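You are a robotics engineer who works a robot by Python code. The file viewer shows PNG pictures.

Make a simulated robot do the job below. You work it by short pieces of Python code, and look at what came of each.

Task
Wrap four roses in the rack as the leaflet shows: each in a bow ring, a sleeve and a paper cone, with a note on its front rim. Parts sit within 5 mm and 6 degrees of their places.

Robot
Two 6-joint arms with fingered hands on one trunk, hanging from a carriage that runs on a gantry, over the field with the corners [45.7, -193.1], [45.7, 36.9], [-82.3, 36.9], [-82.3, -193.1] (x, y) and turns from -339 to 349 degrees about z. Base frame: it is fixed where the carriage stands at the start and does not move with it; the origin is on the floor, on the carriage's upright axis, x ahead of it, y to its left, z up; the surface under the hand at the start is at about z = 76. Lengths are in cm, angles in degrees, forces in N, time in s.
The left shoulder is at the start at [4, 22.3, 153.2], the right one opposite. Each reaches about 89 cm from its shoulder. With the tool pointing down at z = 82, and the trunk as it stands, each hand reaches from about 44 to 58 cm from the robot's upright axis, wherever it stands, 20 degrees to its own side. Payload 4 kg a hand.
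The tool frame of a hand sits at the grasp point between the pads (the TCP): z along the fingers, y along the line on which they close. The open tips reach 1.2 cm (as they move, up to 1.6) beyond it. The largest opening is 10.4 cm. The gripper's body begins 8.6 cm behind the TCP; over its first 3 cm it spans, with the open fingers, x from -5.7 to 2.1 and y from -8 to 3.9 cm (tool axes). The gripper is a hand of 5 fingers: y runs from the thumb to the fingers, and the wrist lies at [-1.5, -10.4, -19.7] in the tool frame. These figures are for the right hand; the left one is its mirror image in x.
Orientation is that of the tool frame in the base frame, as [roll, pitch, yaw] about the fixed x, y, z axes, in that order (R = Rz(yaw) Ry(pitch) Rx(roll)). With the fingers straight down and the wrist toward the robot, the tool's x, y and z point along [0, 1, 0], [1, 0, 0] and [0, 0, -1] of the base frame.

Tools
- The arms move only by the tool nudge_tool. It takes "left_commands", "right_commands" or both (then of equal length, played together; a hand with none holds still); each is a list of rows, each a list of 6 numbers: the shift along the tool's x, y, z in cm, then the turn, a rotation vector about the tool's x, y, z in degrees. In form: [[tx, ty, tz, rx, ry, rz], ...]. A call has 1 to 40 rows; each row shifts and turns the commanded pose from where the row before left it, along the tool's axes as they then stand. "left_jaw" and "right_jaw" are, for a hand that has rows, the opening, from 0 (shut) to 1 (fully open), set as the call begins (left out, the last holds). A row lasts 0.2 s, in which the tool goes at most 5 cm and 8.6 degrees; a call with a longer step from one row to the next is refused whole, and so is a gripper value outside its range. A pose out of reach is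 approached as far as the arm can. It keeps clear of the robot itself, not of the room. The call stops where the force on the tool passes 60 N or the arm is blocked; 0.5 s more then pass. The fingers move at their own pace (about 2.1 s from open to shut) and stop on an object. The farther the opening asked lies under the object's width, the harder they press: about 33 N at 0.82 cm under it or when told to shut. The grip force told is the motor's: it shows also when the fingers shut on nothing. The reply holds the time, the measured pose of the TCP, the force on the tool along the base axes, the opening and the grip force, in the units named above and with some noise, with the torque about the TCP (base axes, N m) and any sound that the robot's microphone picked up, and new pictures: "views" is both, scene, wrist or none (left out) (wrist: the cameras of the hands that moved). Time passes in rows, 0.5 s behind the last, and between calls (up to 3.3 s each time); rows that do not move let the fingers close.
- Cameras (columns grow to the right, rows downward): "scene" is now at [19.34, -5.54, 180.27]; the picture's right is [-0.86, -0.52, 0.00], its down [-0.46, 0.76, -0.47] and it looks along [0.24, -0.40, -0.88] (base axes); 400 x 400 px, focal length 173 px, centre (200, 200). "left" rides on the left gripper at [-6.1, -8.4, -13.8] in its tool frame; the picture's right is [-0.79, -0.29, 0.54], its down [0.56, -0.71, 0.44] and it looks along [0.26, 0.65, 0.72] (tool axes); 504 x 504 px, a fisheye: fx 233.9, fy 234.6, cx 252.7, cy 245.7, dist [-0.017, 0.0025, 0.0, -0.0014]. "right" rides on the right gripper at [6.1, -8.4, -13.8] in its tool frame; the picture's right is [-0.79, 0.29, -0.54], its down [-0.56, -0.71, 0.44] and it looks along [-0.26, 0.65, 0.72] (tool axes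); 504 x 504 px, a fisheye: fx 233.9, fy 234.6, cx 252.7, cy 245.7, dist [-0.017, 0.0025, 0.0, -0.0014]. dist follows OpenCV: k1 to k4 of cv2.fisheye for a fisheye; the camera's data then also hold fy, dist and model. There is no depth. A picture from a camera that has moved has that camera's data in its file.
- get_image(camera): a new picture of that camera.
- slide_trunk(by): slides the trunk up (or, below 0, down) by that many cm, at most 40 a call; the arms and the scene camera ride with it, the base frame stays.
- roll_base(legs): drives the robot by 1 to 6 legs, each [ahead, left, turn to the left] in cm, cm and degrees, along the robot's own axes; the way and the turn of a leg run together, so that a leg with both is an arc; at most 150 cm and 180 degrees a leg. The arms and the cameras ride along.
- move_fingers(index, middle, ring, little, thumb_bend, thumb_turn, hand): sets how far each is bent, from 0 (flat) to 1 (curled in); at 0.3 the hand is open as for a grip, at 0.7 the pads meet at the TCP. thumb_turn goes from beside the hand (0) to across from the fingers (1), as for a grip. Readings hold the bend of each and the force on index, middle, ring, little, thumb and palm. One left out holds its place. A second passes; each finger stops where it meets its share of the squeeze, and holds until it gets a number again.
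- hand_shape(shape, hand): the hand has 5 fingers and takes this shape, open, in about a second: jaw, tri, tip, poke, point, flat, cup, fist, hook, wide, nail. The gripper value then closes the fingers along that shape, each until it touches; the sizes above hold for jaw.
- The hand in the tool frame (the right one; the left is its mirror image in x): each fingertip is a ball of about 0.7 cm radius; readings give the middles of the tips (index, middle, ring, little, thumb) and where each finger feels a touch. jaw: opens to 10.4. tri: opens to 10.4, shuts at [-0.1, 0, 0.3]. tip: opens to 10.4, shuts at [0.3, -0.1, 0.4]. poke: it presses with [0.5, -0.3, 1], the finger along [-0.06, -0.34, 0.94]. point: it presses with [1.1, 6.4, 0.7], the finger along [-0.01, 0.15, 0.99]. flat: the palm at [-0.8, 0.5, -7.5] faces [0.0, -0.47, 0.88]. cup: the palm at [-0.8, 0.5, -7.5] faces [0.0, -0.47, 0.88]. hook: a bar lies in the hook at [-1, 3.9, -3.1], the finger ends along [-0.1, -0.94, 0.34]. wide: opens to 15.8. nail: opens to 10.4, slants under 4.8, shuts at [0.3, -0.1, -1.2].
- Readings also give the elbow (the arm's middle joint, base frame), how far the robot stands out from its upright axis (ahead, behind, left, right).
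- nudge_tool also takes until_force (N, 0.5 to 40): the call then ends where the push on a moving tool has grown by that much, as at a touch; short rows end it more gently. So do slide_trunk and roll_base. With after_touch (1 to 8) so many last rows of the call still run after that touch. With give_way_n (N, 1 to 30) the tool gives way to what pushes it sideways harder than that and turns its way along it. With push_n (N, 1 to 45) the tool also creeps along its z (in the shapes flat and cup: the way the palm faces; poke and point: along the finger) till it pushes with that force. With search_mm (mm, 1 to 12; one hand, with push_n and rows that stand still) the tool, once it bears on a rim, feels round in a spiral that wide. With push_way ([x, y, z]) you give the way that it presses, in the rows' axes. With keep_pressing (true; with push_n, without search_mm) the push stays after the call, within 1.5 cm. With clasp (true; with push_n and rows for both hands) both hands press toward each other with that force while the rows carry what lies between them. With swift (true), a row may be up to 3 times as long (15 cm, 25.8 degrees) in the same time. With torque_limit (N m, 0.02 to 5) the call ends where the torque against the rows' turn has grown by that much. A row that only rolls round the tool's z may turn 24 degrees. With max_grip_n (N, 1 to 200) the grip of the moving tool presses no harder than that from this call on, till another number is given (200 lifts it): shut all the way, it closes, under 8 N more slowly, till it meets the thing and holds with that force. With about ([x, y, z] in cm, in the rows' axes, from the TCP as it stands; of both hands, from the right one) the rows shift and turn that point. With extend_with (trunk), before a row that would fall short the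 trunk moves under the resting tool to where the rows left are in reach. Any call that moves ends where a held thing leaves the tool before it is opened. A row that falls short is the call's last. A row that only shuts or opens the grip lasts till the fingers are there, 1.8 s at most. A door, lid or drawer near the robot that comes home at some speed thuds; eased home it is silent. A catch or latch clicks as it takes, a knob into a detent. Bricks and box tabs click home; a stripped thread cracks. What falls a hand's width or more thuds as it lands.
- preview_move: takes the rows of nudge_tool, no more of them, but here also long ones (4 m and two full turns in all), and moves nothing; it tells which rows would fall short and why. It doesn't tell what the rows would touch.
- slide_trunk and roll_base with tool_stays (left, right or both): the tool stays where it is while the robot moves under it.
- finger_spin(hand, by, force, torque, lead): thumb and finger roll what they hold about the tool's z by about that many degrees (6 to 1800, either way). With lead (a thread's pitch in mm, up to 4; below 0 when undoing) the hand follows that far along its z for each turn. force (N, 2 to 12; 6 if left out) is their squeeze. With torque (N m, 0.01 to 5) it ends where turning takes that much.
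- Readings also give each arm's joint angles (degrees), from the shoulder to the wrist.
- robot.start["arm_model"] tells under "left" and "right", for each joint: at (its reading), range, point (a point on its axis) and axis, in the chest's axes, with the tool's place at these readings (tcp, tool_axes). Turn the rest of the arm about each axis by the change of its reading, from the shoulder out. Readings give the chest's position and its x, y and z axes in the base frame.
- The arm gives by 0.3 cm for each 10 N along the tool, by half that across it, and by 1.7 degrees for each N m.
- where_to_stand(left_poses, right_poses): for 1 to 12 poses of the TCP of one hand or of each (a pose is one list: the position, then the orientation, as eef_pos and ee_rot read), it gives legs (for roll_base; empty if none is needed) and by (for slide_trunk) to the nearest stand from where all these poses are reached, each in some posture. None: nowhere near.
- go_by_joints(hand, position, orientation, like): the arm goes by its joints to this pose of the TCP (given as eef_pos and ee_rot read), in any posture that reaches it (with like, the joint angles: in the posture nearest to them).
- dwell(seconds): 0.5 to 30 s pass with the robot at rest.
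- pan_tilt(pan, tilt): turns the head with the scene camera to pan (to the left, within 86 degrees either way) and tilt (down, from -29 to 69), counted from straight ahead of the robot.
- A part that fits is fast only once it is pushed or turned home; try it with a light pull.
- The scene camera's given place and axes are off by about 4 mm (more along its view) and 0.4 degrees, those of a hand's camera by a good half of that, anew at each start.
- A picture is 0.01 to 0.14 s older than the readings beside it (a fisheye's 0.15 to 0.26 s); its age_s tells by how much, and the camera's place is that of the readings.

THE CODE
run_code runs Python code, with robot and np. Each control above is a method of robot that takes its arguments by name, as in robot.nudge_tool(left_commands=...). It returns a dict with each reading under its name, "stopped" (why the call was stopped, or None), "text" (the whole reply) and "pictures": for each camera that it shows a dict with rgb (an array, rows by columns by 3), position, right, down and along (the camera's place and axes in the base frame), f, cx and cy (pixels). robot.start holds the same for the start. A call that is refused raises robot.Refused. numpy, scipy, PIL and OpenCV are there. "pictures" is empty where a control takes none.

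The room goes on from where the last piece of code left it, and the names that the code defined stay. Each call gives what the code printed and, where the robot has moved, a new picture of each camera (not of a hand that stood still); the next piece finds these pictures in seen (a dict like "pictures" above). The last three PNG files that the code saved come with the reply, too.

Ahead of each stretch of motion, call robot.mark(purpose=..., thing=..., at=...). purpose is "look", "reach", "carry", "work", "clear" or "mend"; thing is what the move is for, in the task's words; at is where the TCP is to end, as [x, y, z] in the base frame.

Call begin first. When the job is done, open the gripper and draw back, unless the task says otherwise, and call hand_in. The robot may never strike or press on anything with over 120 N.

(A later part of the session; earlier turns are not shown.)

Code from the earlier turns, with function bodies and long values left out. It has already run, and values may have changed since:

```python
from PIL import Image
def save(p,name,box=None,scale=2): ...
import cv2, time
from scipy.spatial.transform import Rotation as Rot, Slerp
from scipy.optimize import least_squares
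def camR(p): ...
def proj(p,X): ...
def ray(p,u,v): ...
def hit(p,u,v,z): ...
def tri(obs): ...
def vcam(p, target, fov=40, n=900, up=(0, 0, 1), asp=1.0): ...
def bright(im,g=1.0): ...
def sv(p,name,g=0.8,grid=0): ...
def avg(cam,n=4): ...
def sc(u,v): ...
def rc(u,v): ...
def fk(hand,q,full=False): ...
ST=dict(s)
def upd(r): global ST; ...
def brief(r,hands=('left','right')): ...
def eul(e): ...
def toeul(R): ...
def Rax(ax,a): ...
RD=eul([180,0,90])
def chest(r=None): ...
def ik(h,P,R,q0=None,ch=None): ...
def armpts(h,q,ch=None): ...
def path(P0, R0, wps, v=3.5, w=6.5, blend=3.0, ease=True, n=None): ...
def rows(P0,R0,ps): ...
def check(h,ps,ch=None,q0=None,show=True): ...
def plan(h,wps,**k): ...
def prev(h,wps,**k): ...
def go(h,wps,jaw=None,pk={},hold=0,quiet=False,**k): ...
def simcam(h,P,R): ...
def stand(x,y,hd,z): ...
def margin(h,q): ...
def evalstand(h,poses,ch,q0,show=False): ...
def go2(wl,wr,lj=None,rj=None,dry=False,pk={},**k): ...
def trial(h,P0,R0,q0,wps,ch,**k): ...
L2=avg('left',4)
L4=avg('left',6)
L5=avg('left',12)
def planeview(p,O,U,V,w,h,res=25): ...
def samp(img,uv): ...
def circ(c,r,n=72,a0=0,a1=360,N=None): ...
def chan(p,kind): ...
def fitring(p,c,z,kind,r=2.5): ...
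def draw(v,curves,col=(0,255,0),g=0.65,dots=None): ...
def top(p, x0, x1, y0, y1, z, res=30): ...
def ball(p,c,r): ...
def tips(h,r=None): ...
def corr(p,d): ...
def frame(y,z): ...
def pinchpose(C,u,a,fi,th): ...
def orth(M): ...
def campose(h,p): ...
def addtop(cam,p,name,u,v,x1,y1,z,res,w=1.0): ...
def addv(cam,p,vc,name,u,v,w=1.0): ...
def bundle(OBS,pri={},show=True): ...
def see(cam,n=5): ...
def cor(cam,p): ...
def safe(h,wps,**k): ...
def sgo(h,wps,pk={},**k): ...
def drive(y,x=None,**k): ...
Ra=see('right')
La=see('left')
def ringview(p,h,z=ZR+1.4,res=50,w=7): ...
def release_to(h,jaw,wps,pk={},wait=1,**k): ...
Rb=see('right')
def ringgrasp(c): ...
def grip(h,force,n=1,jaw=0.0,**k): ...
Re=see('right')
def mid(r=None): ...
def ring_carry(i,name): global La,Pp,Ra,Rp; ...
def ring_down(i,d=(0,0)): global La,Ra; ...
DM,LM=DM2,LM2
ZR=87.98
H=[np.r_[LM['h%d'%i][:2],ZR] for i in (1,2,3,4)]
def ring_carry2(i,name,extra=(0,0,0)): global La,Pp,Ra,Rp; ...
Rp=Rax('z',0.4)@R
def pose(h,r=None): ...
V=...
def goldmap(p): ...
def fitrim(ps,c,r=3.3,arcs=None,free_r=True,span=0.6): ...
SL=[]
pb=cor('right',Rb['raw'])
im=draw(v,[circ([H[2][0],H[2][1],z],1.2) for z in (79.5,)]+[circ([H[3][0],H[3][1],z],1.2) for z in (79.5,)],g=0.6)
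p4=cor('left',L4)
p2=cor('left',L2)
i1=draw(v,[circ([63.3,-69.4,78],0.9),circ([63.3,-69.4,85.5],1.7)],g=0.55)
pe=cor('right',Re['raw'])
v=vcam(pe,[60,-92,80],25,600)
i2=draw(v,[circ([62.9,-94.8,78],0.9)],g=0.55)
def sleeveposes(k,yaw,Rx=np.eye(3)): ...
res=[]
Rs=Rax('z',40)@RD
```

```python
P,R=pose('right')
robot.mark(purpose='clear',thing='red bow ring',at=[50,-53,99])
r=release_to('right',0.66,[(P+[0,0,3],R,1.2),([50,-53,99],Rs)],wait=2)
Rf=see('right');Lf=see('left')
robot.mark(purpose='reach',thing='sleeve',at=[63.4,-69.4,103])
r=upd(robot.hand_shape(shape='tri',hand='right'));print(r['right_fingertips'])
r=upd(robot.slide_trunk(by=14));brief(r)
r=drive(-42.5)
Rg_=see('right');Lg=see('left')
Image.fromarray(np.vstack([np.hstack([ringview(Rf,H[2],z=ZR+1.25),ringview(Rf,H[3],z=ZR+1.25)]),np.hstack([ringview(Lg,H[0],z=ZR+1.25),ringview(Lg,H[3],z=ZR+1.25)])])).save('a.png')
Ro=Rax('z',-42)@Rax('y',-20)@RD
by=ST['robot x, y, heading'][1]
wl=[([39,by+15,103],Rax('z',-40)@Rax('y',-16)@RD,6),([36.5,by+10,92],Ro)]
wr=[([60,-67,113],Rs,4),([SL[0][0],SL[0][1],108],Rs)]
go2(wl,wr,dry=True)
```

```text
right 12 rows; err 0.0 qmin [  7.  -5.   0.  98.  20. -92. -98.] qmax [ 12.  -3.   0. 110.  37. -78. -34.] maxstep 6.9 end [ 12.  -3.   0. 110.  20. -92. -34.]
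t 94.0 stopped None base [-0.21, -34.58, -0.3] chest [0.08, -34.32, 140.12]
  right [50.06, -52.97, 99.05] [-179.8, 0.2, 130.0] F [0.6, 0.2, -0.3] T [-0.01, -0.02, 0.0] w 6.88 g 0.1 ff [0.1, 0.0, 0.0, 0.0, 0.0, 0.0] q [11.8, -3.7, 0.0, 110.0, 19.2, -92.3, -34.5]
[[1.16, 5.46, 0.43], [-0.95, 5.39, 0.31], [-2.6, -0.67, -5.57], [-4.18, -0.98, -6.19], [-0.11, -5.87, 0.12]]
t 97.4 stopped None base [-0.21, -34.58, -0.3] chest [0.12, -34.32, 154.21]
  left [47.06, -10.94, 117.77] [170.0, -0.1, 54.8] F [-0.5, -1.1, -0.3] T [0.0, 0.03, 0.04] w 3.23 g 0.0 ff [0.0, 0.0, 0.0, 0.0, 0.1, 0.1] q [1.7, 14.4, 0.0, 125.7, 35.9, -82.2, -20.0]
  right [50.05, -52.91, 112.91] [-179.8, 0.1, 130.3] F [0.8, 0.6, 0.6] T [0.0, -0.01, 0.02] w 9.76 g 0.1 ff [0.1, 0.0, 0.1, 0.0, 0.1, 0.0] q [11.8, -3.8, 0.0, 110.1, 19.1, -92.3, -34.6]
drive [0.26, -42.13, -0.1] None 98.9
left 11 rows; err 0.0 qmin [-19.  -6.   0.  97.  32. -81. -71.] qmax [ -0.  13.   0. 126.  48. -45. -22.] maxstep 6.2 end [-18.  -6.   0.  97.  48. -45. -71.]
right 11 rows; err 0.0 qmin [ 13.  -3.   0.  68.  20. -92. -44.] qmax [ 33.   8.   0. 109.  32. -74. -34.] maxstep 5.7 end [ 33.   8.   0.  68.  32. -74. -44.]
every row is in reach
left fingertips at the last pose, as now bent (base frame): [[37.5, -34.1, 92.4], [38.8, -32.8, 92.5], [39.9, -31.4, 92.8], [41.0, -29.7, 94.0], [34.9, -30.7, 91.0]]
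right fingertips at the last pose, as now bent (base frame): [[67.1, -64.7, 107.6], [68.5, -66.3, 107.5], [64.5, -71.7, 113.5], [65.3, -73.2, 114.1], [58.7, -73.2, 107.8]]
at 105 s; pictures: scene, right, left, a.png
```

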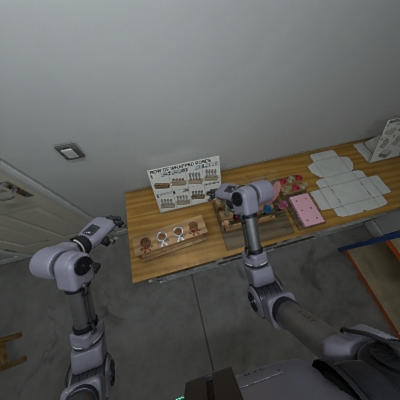

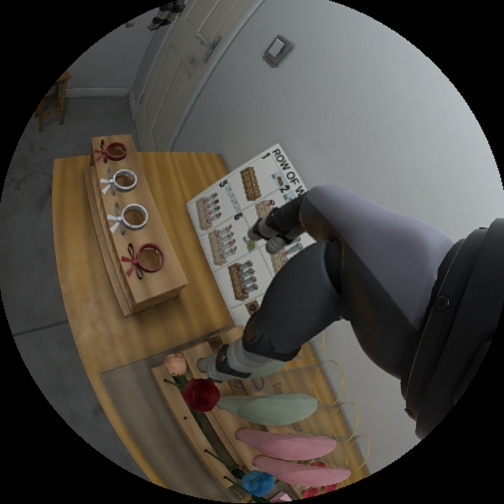

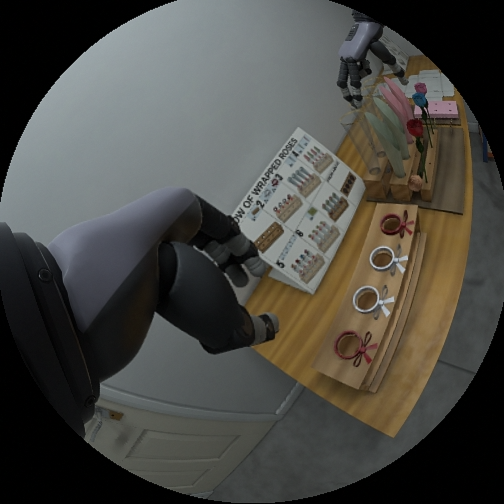

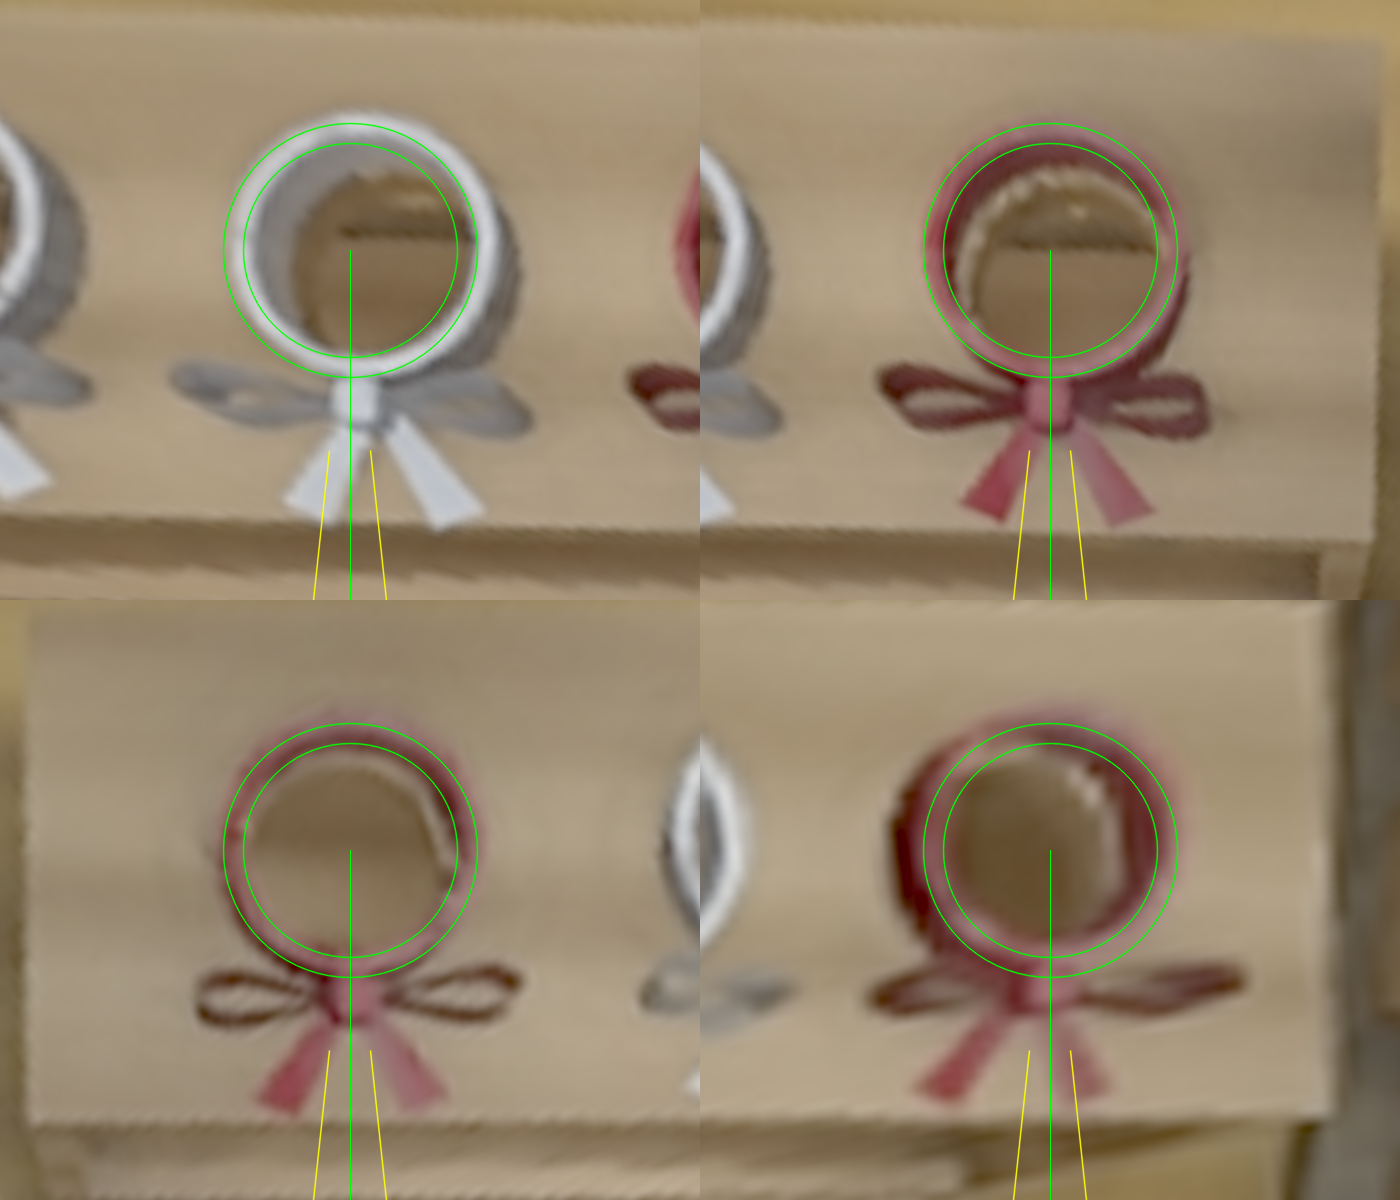

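```python
def see(cam,n=5,wait=0.0):
    if wait: time.sleep(wait)
    p=avg(cam,n);q=corr(p,DM[cam]);q['raw']=p;return q
r=go2(wl,wr,rj=0.88)
Rh=see('right',6,0.6);Lh=see('left',6)
print(ST['right_fingertips'])
x,f=fitrim([Rh,Lh,V['L6']],SL[0][:3],3.5);print(x,f,SL[0])
x2,f=fitrim([Rh,Lh,V['R1']],SL[1][:3],3.5);print(x2,f,SL[1])
P,R=pose('right');T=np.array(ST['right_fingertips'])@R.T+P;print(P,T[[0,1,4]])
v=vcam(Rh,[61,-72,102],70,900);i1=draw(v,[circ(SL[k][:3],3.5) for k in (0,1)]+[ball(v,T[i],.7) for i in(0,1,4)],g=0.75)
v=vcam(Lh,[61,-70,95],40,900);i2=draw(v,[circ(SL[k][:3],3.5) for k in (0,1)]+[ball(v,T[i],.7) for i in(0,1,4)],g=0.75)
Image.fromarray(i1).save('a.png');Image.fromarray(i2).save('b.png')
```

```text
t 110.9 stopped None base [0.26, -42.17, -0.1] chest [0.18, -42.2, 154.15]
  left [36.41, -32.09, 92.12] [160.4, -0.1, 48.2] F [-0.3, 0.0, -0.4] T [-0.02, 0.03, 0.02] w 3.23 g 0.2 ff [0.0, 0.0, 0.0, 0.0, 0.0, 0.1] q [-18.0, -6.5, 0.0, 97.2, 46.7, -44.9, -70.1]
  right [63.31, -69.48, 107.88] [-179.9, 0.1, 130.3] F [0.2, -0.2, -0.6] T [-0.01, -0.03, 0.02] w 9.08 g 0.0 ff [0.0, 0.0, 0.0, 0.1, 0.0, 0.0] q [33.6, 8.0, 0.0, 67.1, 32.2, -73.9, -44.7]
[[0.98, 5.27, 0.35], [-0.99, 5.28, 0.39], [-2.64, -0.74, -5.47], [-4.18, -0.98, -6.19], [0.01, -5.33, 0.25]]
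[ 64.05 -69.85 103.61   3.53] -11.526103470053304 [ 63.41 -69.43 103.84   3.52]
[ 63.37 -77.92 103.67   3.55] -6.956416193864742 [ 63.18 -77.97 103.88   3.5 ]
[ 63.31 -69.48 107.89] [[ 66.71 -65.33 107.53]
 [ 67.99 -66.83 107.49]
 [ 59.24 -72.91 107.65]]
at 111 s; pictures: scene, right, left, a.png, b.png
```

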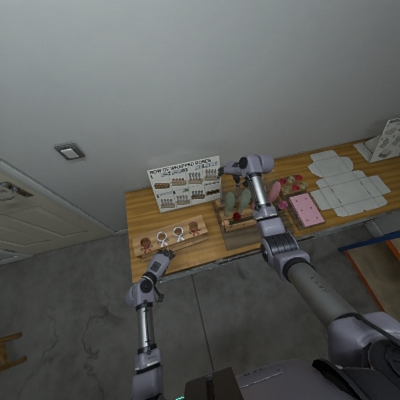

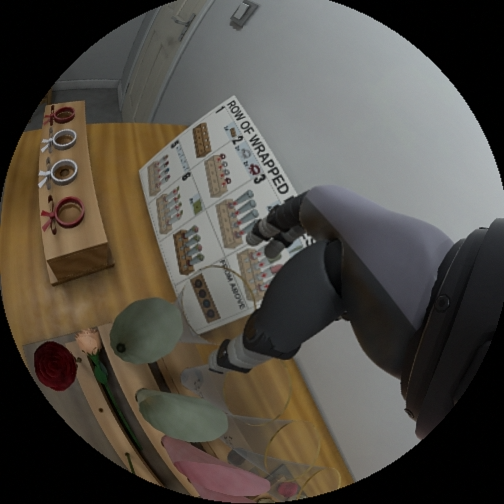

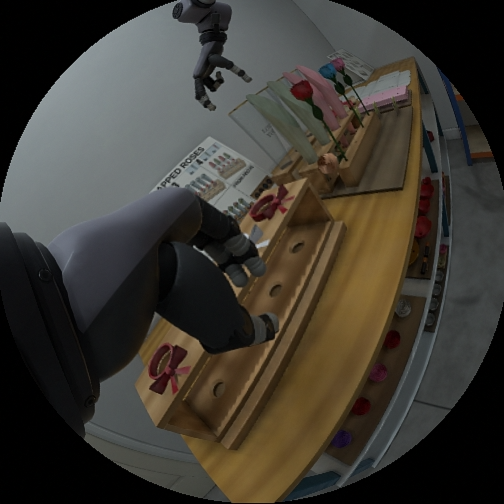

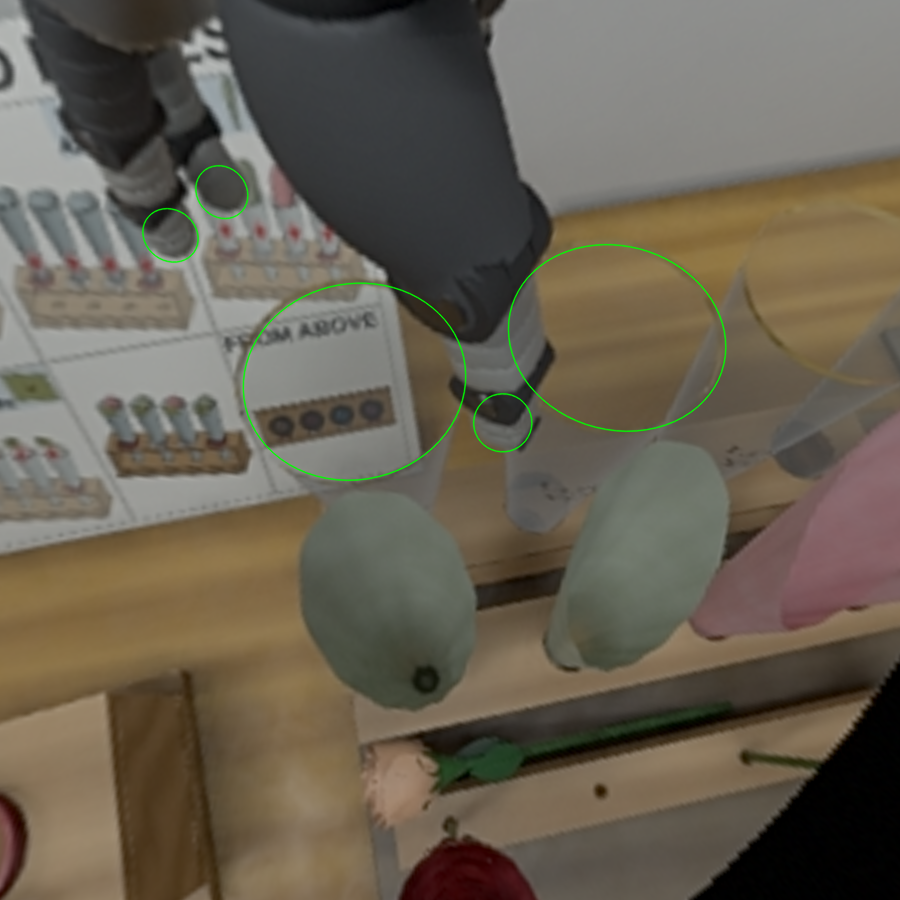

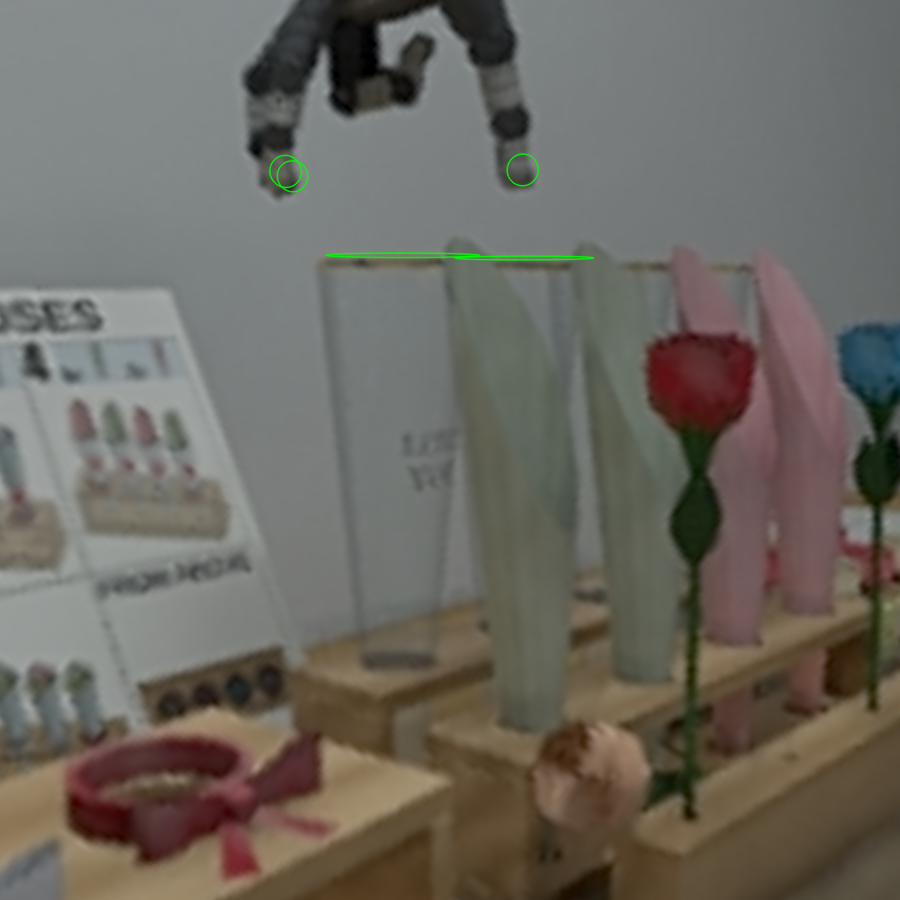

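```python
Pg=np.array([63.48,-69.35,102.95])
r=go('right',[(Pg+[0,0,2],Rs,1),(Pg,Rs)],pk=dict(v=1.5))
r=grip('right',6,n=6);print(r['right_fingertips'])
PG0,RG0=pose('right')
Ri=see('right',5,0.3);Li=see('left',5)
T=np.array(ST['right_fingertips'])@RG0.T+PG0
v=vcam(Ri,[61,-72,102],70,700);i1=draw(v,[circ(SL[k][:3],3.5) for k in (0,)],g=0.75)
v=vcam(Li,[61,-70,95],40,700);i2=draw(v,[circ(SL[k][:3],3.5) for k in (0,)],g=0.75)
Image.fromarray(np.hstack([i1,i2])).save('a.png')
```

```text
t 112.3 stopped None base [0.26, -42.17, -0.1] chest [0.18, -42.2, 154.15]
  right [63.46, -69.12, 103.04] [179.8, -0.2, 129.7] F [-0.9, 0.4, -0.2] T [0.0, -0.05, 0.03] w 9.08 g 0.1 ff [0.0, 0.0, 0.0, 0.0, 0.1, 0.0] q [34.8, 7.3, 0.0, 56.2, 33.6, -65.4, -49.6]
  off [-0.    0.19  0.06] [ 0.26 -0.05 -0.37]
t 114.6 stopped None base [0.26, -42.17, -0.1] chest [0.18, -42.2, 154.15]
  right [63.43, -69.13, 103.03] [179.8, -0.2, 129.7] F [-0.2, 0.0, 0.3] T [0.01, 0.03, 0.0] w 6.32 g 6.3 ff [2.6, 2.9, 0.1, 0.1, 5.5, 0.0] q [34.8, 7.3, 0.0, 56.3, 33.6, -65.4, -49.6]
   left_mean force [0.0, 0.04, -0.05]
   right_mean force [-0.15, -0.18, 0.04]
   right_touch [[0.71, 3.63, 0.28], [-0.88, 3.51, 0.33], None, None, [-0.12, -3.23, 0.21]]
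[[0.92, 4.07, 0.36], [-0.92, 3.99, 0.4], [-2.74, -0.69, -6.31], [-4.23, -0.95, -6.81], [-0.01, -3.78, 0.33]]
at 115 s; pictures: scene, right, a.png
```

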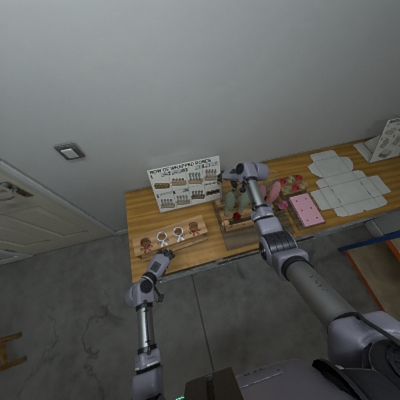

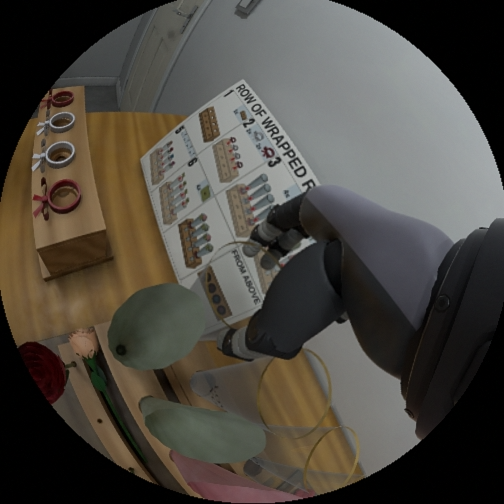

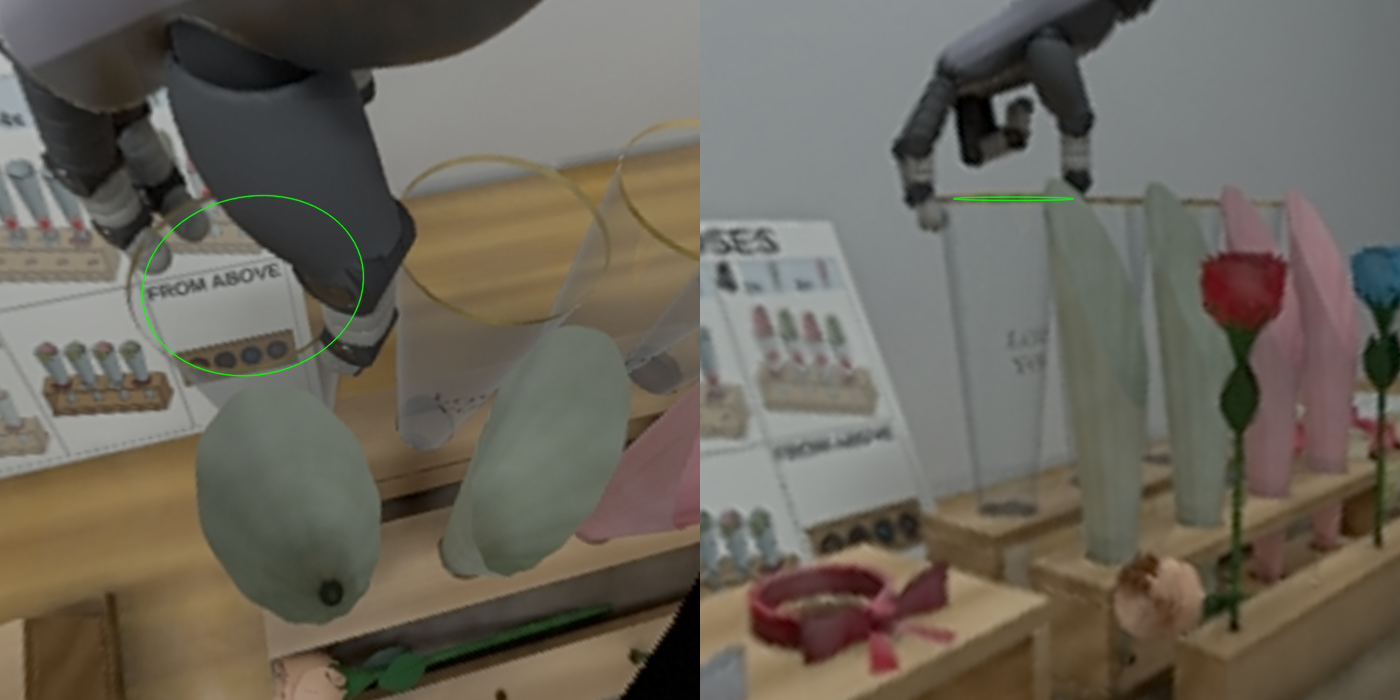

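```python
def sleeve_carry(i):
    global Rp,Ra,La
    P,R=pose('right');by=ST['robot x, y, heading'][1]
    robot.mark(purpose='carry',thing='sleeve',at=[H[i][0].round(1),H[i][1].round(1),104])
    Rp=Rax('z',5)@Rs
    sgo('right',[(P+[0,0,9.5],R,1.5),([P[0],P[1]+3,118],R,3),([62.5,max(by-18,P[1]+8),118.5],Rp)],pk=dict(v=3.0))
    drive(H[i][1]+18)
    sgo('right',[([H[i][0],H[i][1],117.5],Rp)],pk=dict(v=2.5))
    Ra=see('right',6,0.6);La=see('left',8)
sleeve_carry(0)
P,R=pose('right')
def cone_lines(p,top,bot,rt,rb):
    top=np.array(top,float);bot=np.array(bot,float);a=top-bot;a/=np.linalg.norm(a);N=frame(np.cross(a,[1,0,0]),a)
    d=(top+bot)/2-p['position'];u=np.cross(d,a);u/=np.linalg.norm(u)
    return [circ(top,rt,N=N),circ(bot,rb,N=N),np.linspace(top+u*rt,bot+u*rb,10),np.linspace(top-u*rt,bot-u*rb,10)]
v=vcam(Ra,P+[0,0,-12],50,900);sv(v,'a.png',0.7,100)
v=vcam(La,P+[0,0,-19],65,1100);sv(v,'b.png',0.7,100)
```

```text
right 9 rows; err 0.0 qmin [ 33.  -2.   0.  60.  23. -91. -48.] qmax [ 35.   8.   0.  84.  33. -68. -36.] maxstep 5.3 end [ 35.  -2.   0.  84.  23. -91. -38.]
t 116.9 stopped None base [0.26, -42.17, -0.1] chest [0.17, -42.2, 154.15]
  right [62.63, -60.31, 118.66] [-179.8, 0.1, 135.4] F [-0.4, 0.2, 0.9] T [0.0, -0.02, 0.0] w 6.09 g 5.7 ff [1.5, 4.4, 0.0, 0.1, 5.7, 0.0] q [35.8, -2.3, 0.0, 83.5, 23.0, -91.2, -38.2]
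   right_touch [[0.68, 3.3, 0.3], [-0.88, 3.46, 0.29], None, None, [-0.09, -3.06, 0.2]]
  off [ 0.1  -0.13  0.08] [-0.19  0.    0.34]
drive [-0.0, -2.41, -0.4] None 119.6
right 7 rows; err 0.0 qmin [  16.   -3.    0.   86.   23. -101.  -38.] qmax [ 34.  -2.   0. 114.  23. -92. -35.] maxstep 6.3 end [  16.   -3.    0.  114.   23. -101.  -35.]
t 121.4 stopped None base [0.01, -2.36, -0.4] chest [-0.04, -2.38, 154.12]
  right [49.47, -20.72, 117.55] [180.0, 0.0, 135.1] F [-0.3, 0.3, 0.9] T [-0.02, 0.01, -0.02] w 6.08 g 6.6 ff [1.4, 4.3, 0.0, 0.0, 5.5, 0.0] q [15.3, -3.1, 0.0, 114.9, 22.8, -101.7, -34.9]
   right_touch [[0.65, 3.35, 0.29], [-0.92, 3.5, 0.35], None, None, [-0.18, -3.09, 0.2]]
  off [-0.06  0.1   0.1 ] [ 0.01 -0.04  0.05]
at 121 s; pictures: scene, right, left, a.png, b.png
```

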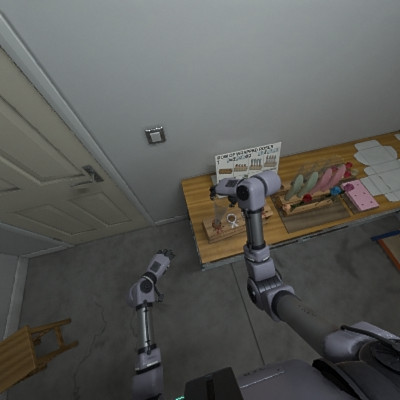

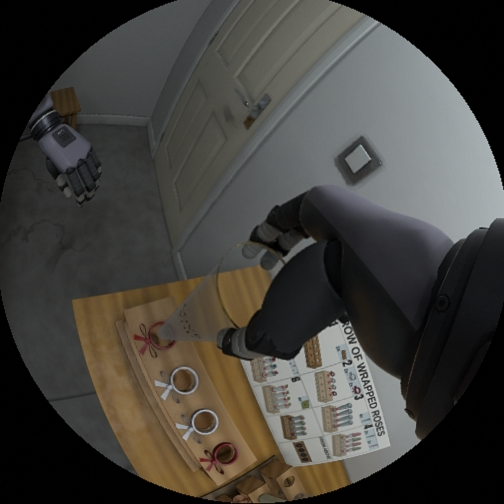

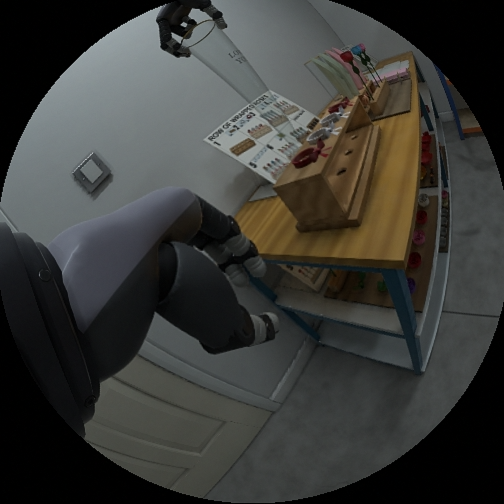

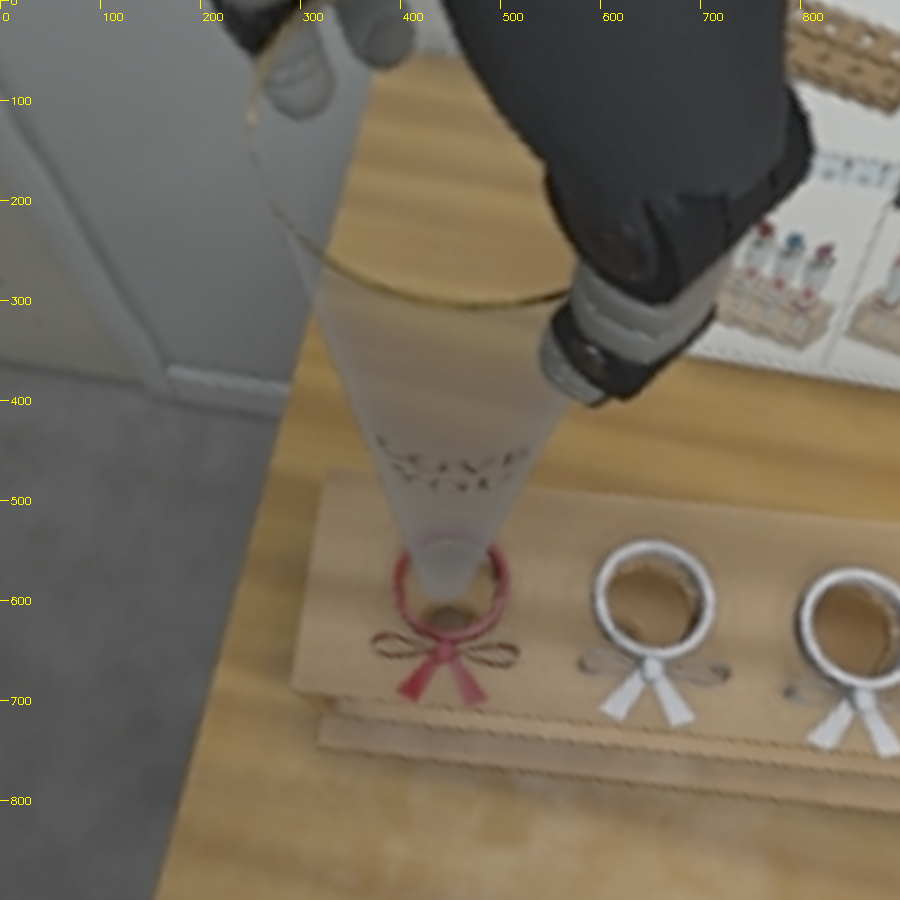

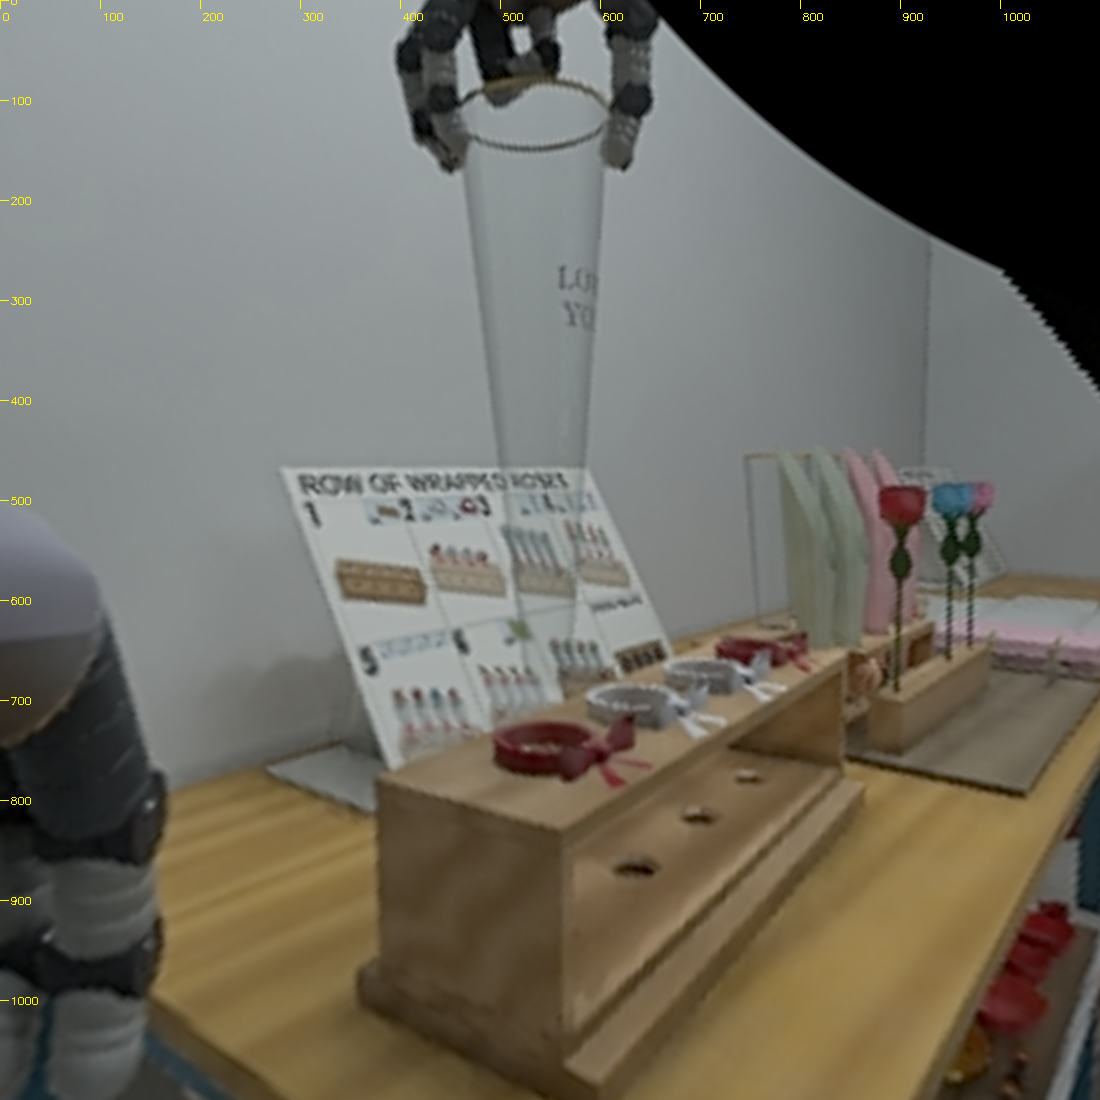

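```python
SLEN=26.5;SRT=3.52;SRB=0.98
def vc2raw(p,vc,u,v): return proj(p,p['position']+30*ray(vc,u,v))
def raydist(p,vc,u,v,top,bot,rt,rb):
    # signed miss of a ray against the cone's surface
    d=ray(vc,u,v);o=p['position'];a=bot-top;L=np.linalg.norm(a);a/=L
    ts=np.linspace(-0.1,1.1,200);C=top+np.outer(ts,a*L);w=C-o;dist=np.linalg.norm(w-np.outer(w@d,d),axis=1)
    return (dist-(rt+(rb-rt)*ts)).min()
def showsleeve(top,bot,i,name='a.png'):
    v=vcam(Ra,(top+3*bot)/4,36,800);i1=draw(v,cone_lines(v,top,bot,SRT,SRB)[:2]+[circ(H[i]+[0,0,1.25],2.42),circ([H[i][0],H[i][1],79.0],1.15)],g=0.7)
    v=vcam(La,(top+bot)/2-[0,0,2],50,800);i2=draw(v,cone_lines(v,top,bot,SRT,SRB)[:2]+[circ(H[i]+[0,0,1.25],2.6),circ([H[i][0],H[i][1],79.0],1.15)],g=0.7)
    Image.fromarray(np.hstack([i1,i2[:,150:650]])).save(name)
vr=vcam(Ra,P+[0,0,-12],50,900);vl=vcam(La,P+[0,0,-19],65,1100)
picks=[(La,vl,465,170),(La,vl,481,320),(La,vl,499,460),(La,vl,520,620),(La,vl,603,170),(La,vl,594,320),(La,vl,586,460),(La,vl,575,620),(Ra,vr,320,315),(Ra,vr,412,560),(Ra,vr,565,405),(Ra,vr,470,580)]
xr,f=fitrim([Ra,La],P+[0,0,0.9],3.5);print('rim',xr,xr[:3]-P)
def f(x):
    top=np.r_[x[:2],xr[2]];bot=np.r_[x[2:4],xr[2]-SLEN]
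    return [raydist(p,vc,u,v,top,bot,SRT,x[4]) for p,vc,u,v in picks]+list((x[:2]-xr[:2])*1.0)
o=least_squares(f,[P[0],P[1],P[0],P[1],1.0]);print(o.x,o.fun,H[0])
top=np.r_[o.x[:2],xr[2]];bot=np.r_[o.x[2:4],xr[2]-SLEN]
showsleeve(top,bot,0)
v=vcam(Ra,bot,14,800);sv(v,'b.png',0.8,100)
```

```text
rim [ 50.04 -20.16 118.59   3.5 ] [0.53 0.6  1.  ]
[ 50.29 -20.52  49.48 -20.67   1.09] [-0.08  0.04  0.01 -0.05 -0.16 -0.1  -0.03 -0.04 -0.36  0.13  0.34 -0.01  0.25 -0.36] [ 49.57 -20.87  87.98]
at 121 s; pictures: a.png, b.png
```

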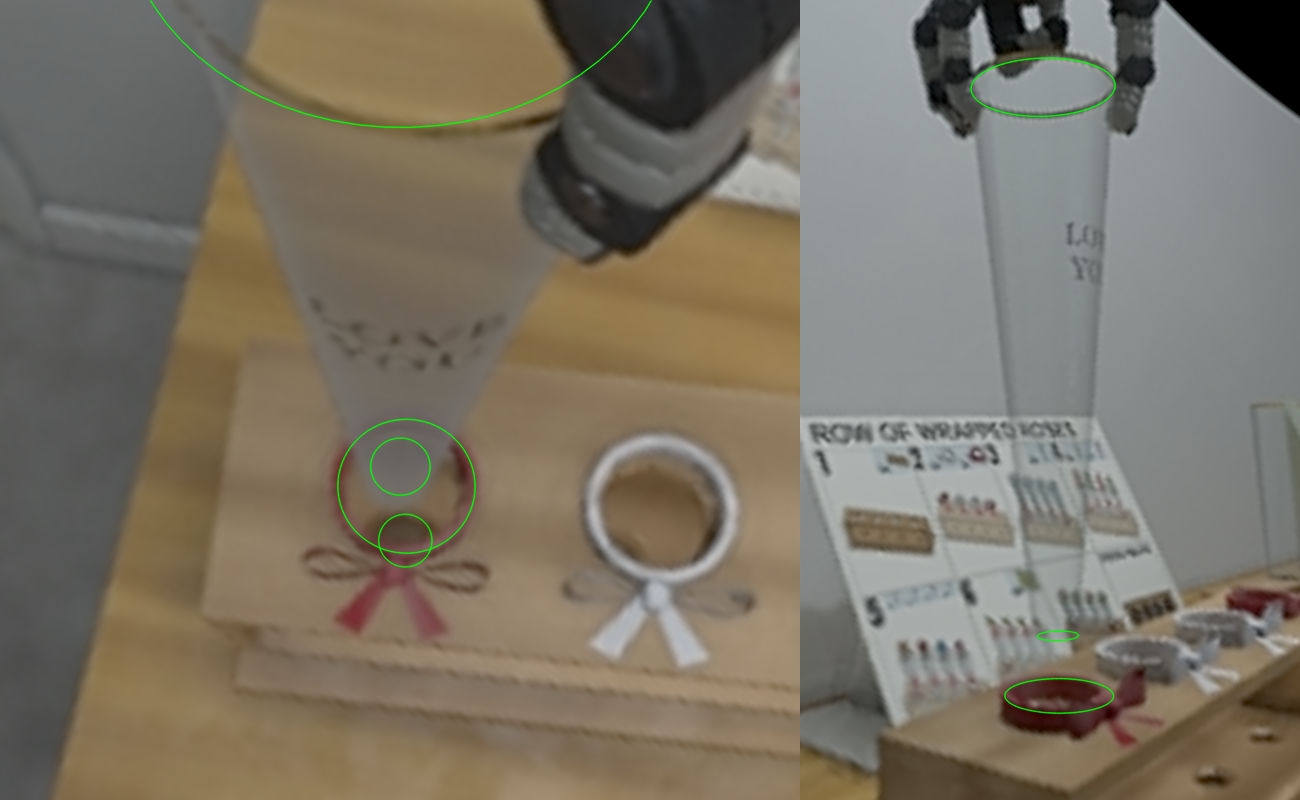

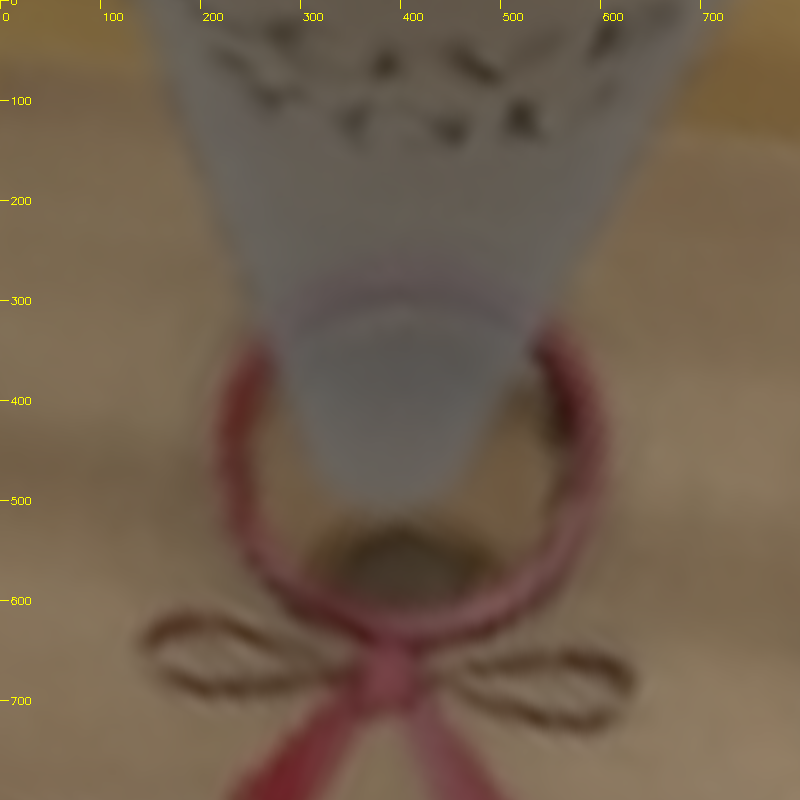

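```python
def rot_to(a,b):
    a=np.array(a,float)/np.linalg.norm(a);b=np.array(b,float)/np.linalg.norm(b);c=np.cross(a,b);s_=np.linalg.norm(c)
    return np.eye(3) if s_<1e-9 else Rot.from_rotvec(c/s_*np.arctan2(s_,a@b)).as_matrix()
def upright(P,R,top,bot,target):
    # pose that puts the held axis upright with its top point at target
    M=rot_to(np.array(top)-bot,[0,0,1]);return np.array(target,float)+M@(P-top),M@R
P,R=pose('right')
top=P+[0.24,0.08,1.0];bot=np.r_[H[0][:2]+[-0.28,0.25],top[2]-27]
P1,R1_=upright(P,R,top,bot,[H[0][0],H[0][1],top[2]-2]);print(P1,toeul(R1_))
r=go('right',[(P1,R1_,0.5),(P1-[0,0,7.5],R1_)],pk=dict(v=1.6))
Ra=see('right',6,0.6);La=see('left',8)
P,R=pose('right');top=np.r_[H[0][:2],P[2]+1];showsleeve(top,top-[0,0,27],0)
v=vcam(Ra,H[0],16,800);sv(v,'b.png',0.8,100)
```

```text
[ 49.35 -20.95 115.59] [179.38   0.8  135.05]
t 123.6 stopped None base [-0.0, -2.36, -0.4] chest [-0.03, -2.38, 154.12]
  right [49.38, -21.06, 107.98] [179.5, 0.8, 135.1] F [-0.1, -1.0, -0.1] T [0.01, 0.03, -0.01] w 6.08 g 6.0 ff [1.4, 4.3, 0.0, 0.0, 5.6, 0.0] q [8.7, -2.3, 0.0, 104.6, 23.0, -85.4, -42.0]
   right_touch [[0.77, 3.21, 0.31], [-0.88, 3.48, 0.33], None, None, [-0.13, -3.08, 0.19]]
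  off [-0.01 -0.11 -0.06] [-0.14  0.11  0.04]
at 124 s; pictures: scene, right, a.png, b.png
```

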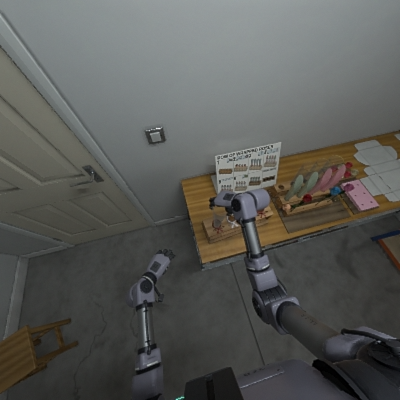

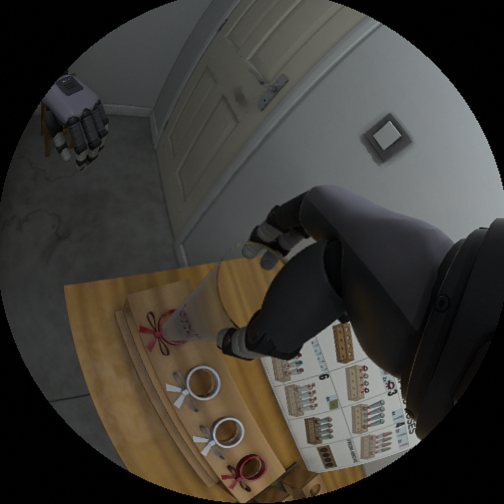

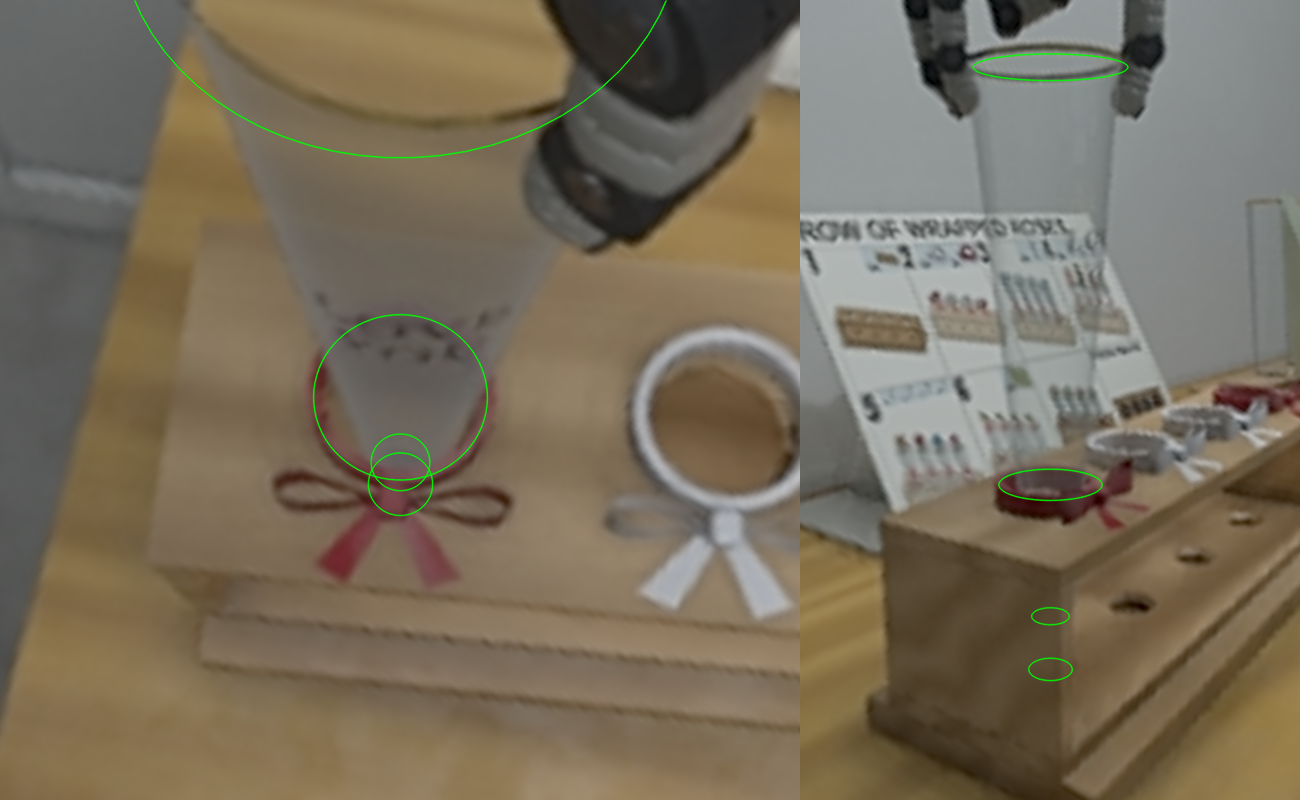

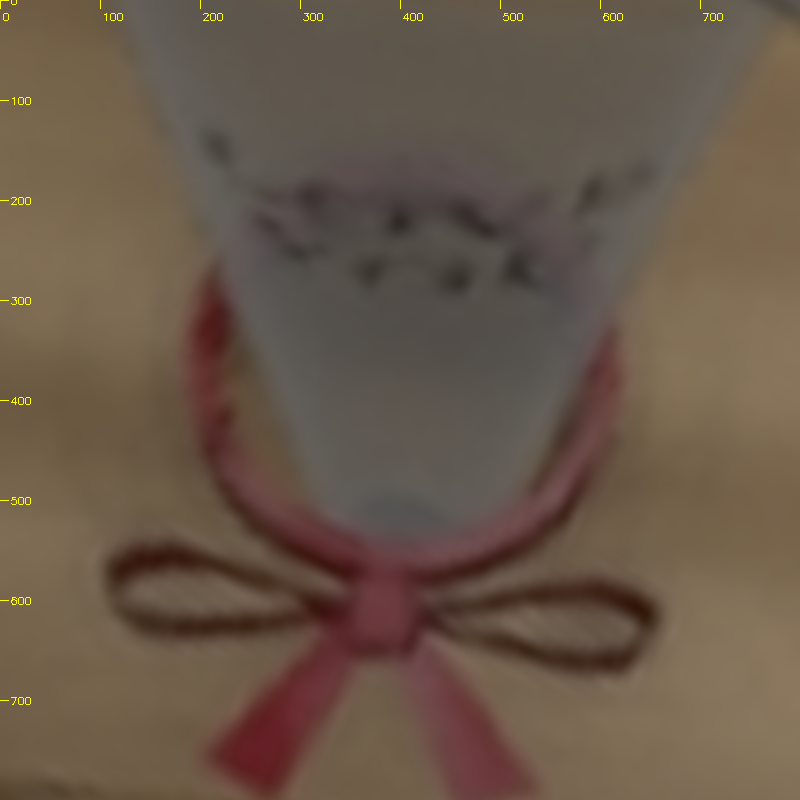

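```python
P,R=pose('right')
top=np.r_[H[0][:2]+[0.3,-0.45],P[2]+1.3];bot=np.r_[H[0][:2],top[2]-27]
P1,R1_=upright(P,R,top,bot,[H[0][0],H[0][1],top[2]-1.2]);print(P1,toeul(R1_))
r=go('right',[(P1,R1_,0.5),(P1-[0,0,4.2],R1_)],pk=dict(v=0.5),until_force=2)
Ra=see('right',6,0.6);La=see('left',8)
P,R=pose('right');top=np.r_[H[0][:2],P[2]+1.3];showsleeve(top,top-[0,0,27],0)
```

```text
[ 49.05 -20.63 106.82] [179.78   1.95 135.1 ]
t 126.5 stopped stopped in row 12 (right hand): the force on the tool changed by as much as was asked; the commanded pose now lies on the row's line, as far along as the tool got base [-0.0, -2.36, -0.4] chest [-0.04, -2.38, 154.11]
  right [48.96, -20.49, 103.41] [179.6, 1.7, 135.1] F [0.6, -0.1, -0.5] T [0.02, -0.03, -0.01] w 6.0 g 5.9 ff [1.2, 4.1, 0.0, 0.1, 5.2, 0.0] q [6.7, -3.4, 0.0, 98.9, 21.9, -77.9, -45.7]
   right_touch [[0.62, 3.3, 0.28], [-0.89, 3.47, 0.34], None, None, [-0.09, -3.08, 0.16]]
  off [-0.06  0.14  0.81] [ 0.25  0.04 -0.01]
at 127 s; pictures: scene, right, a.png
```

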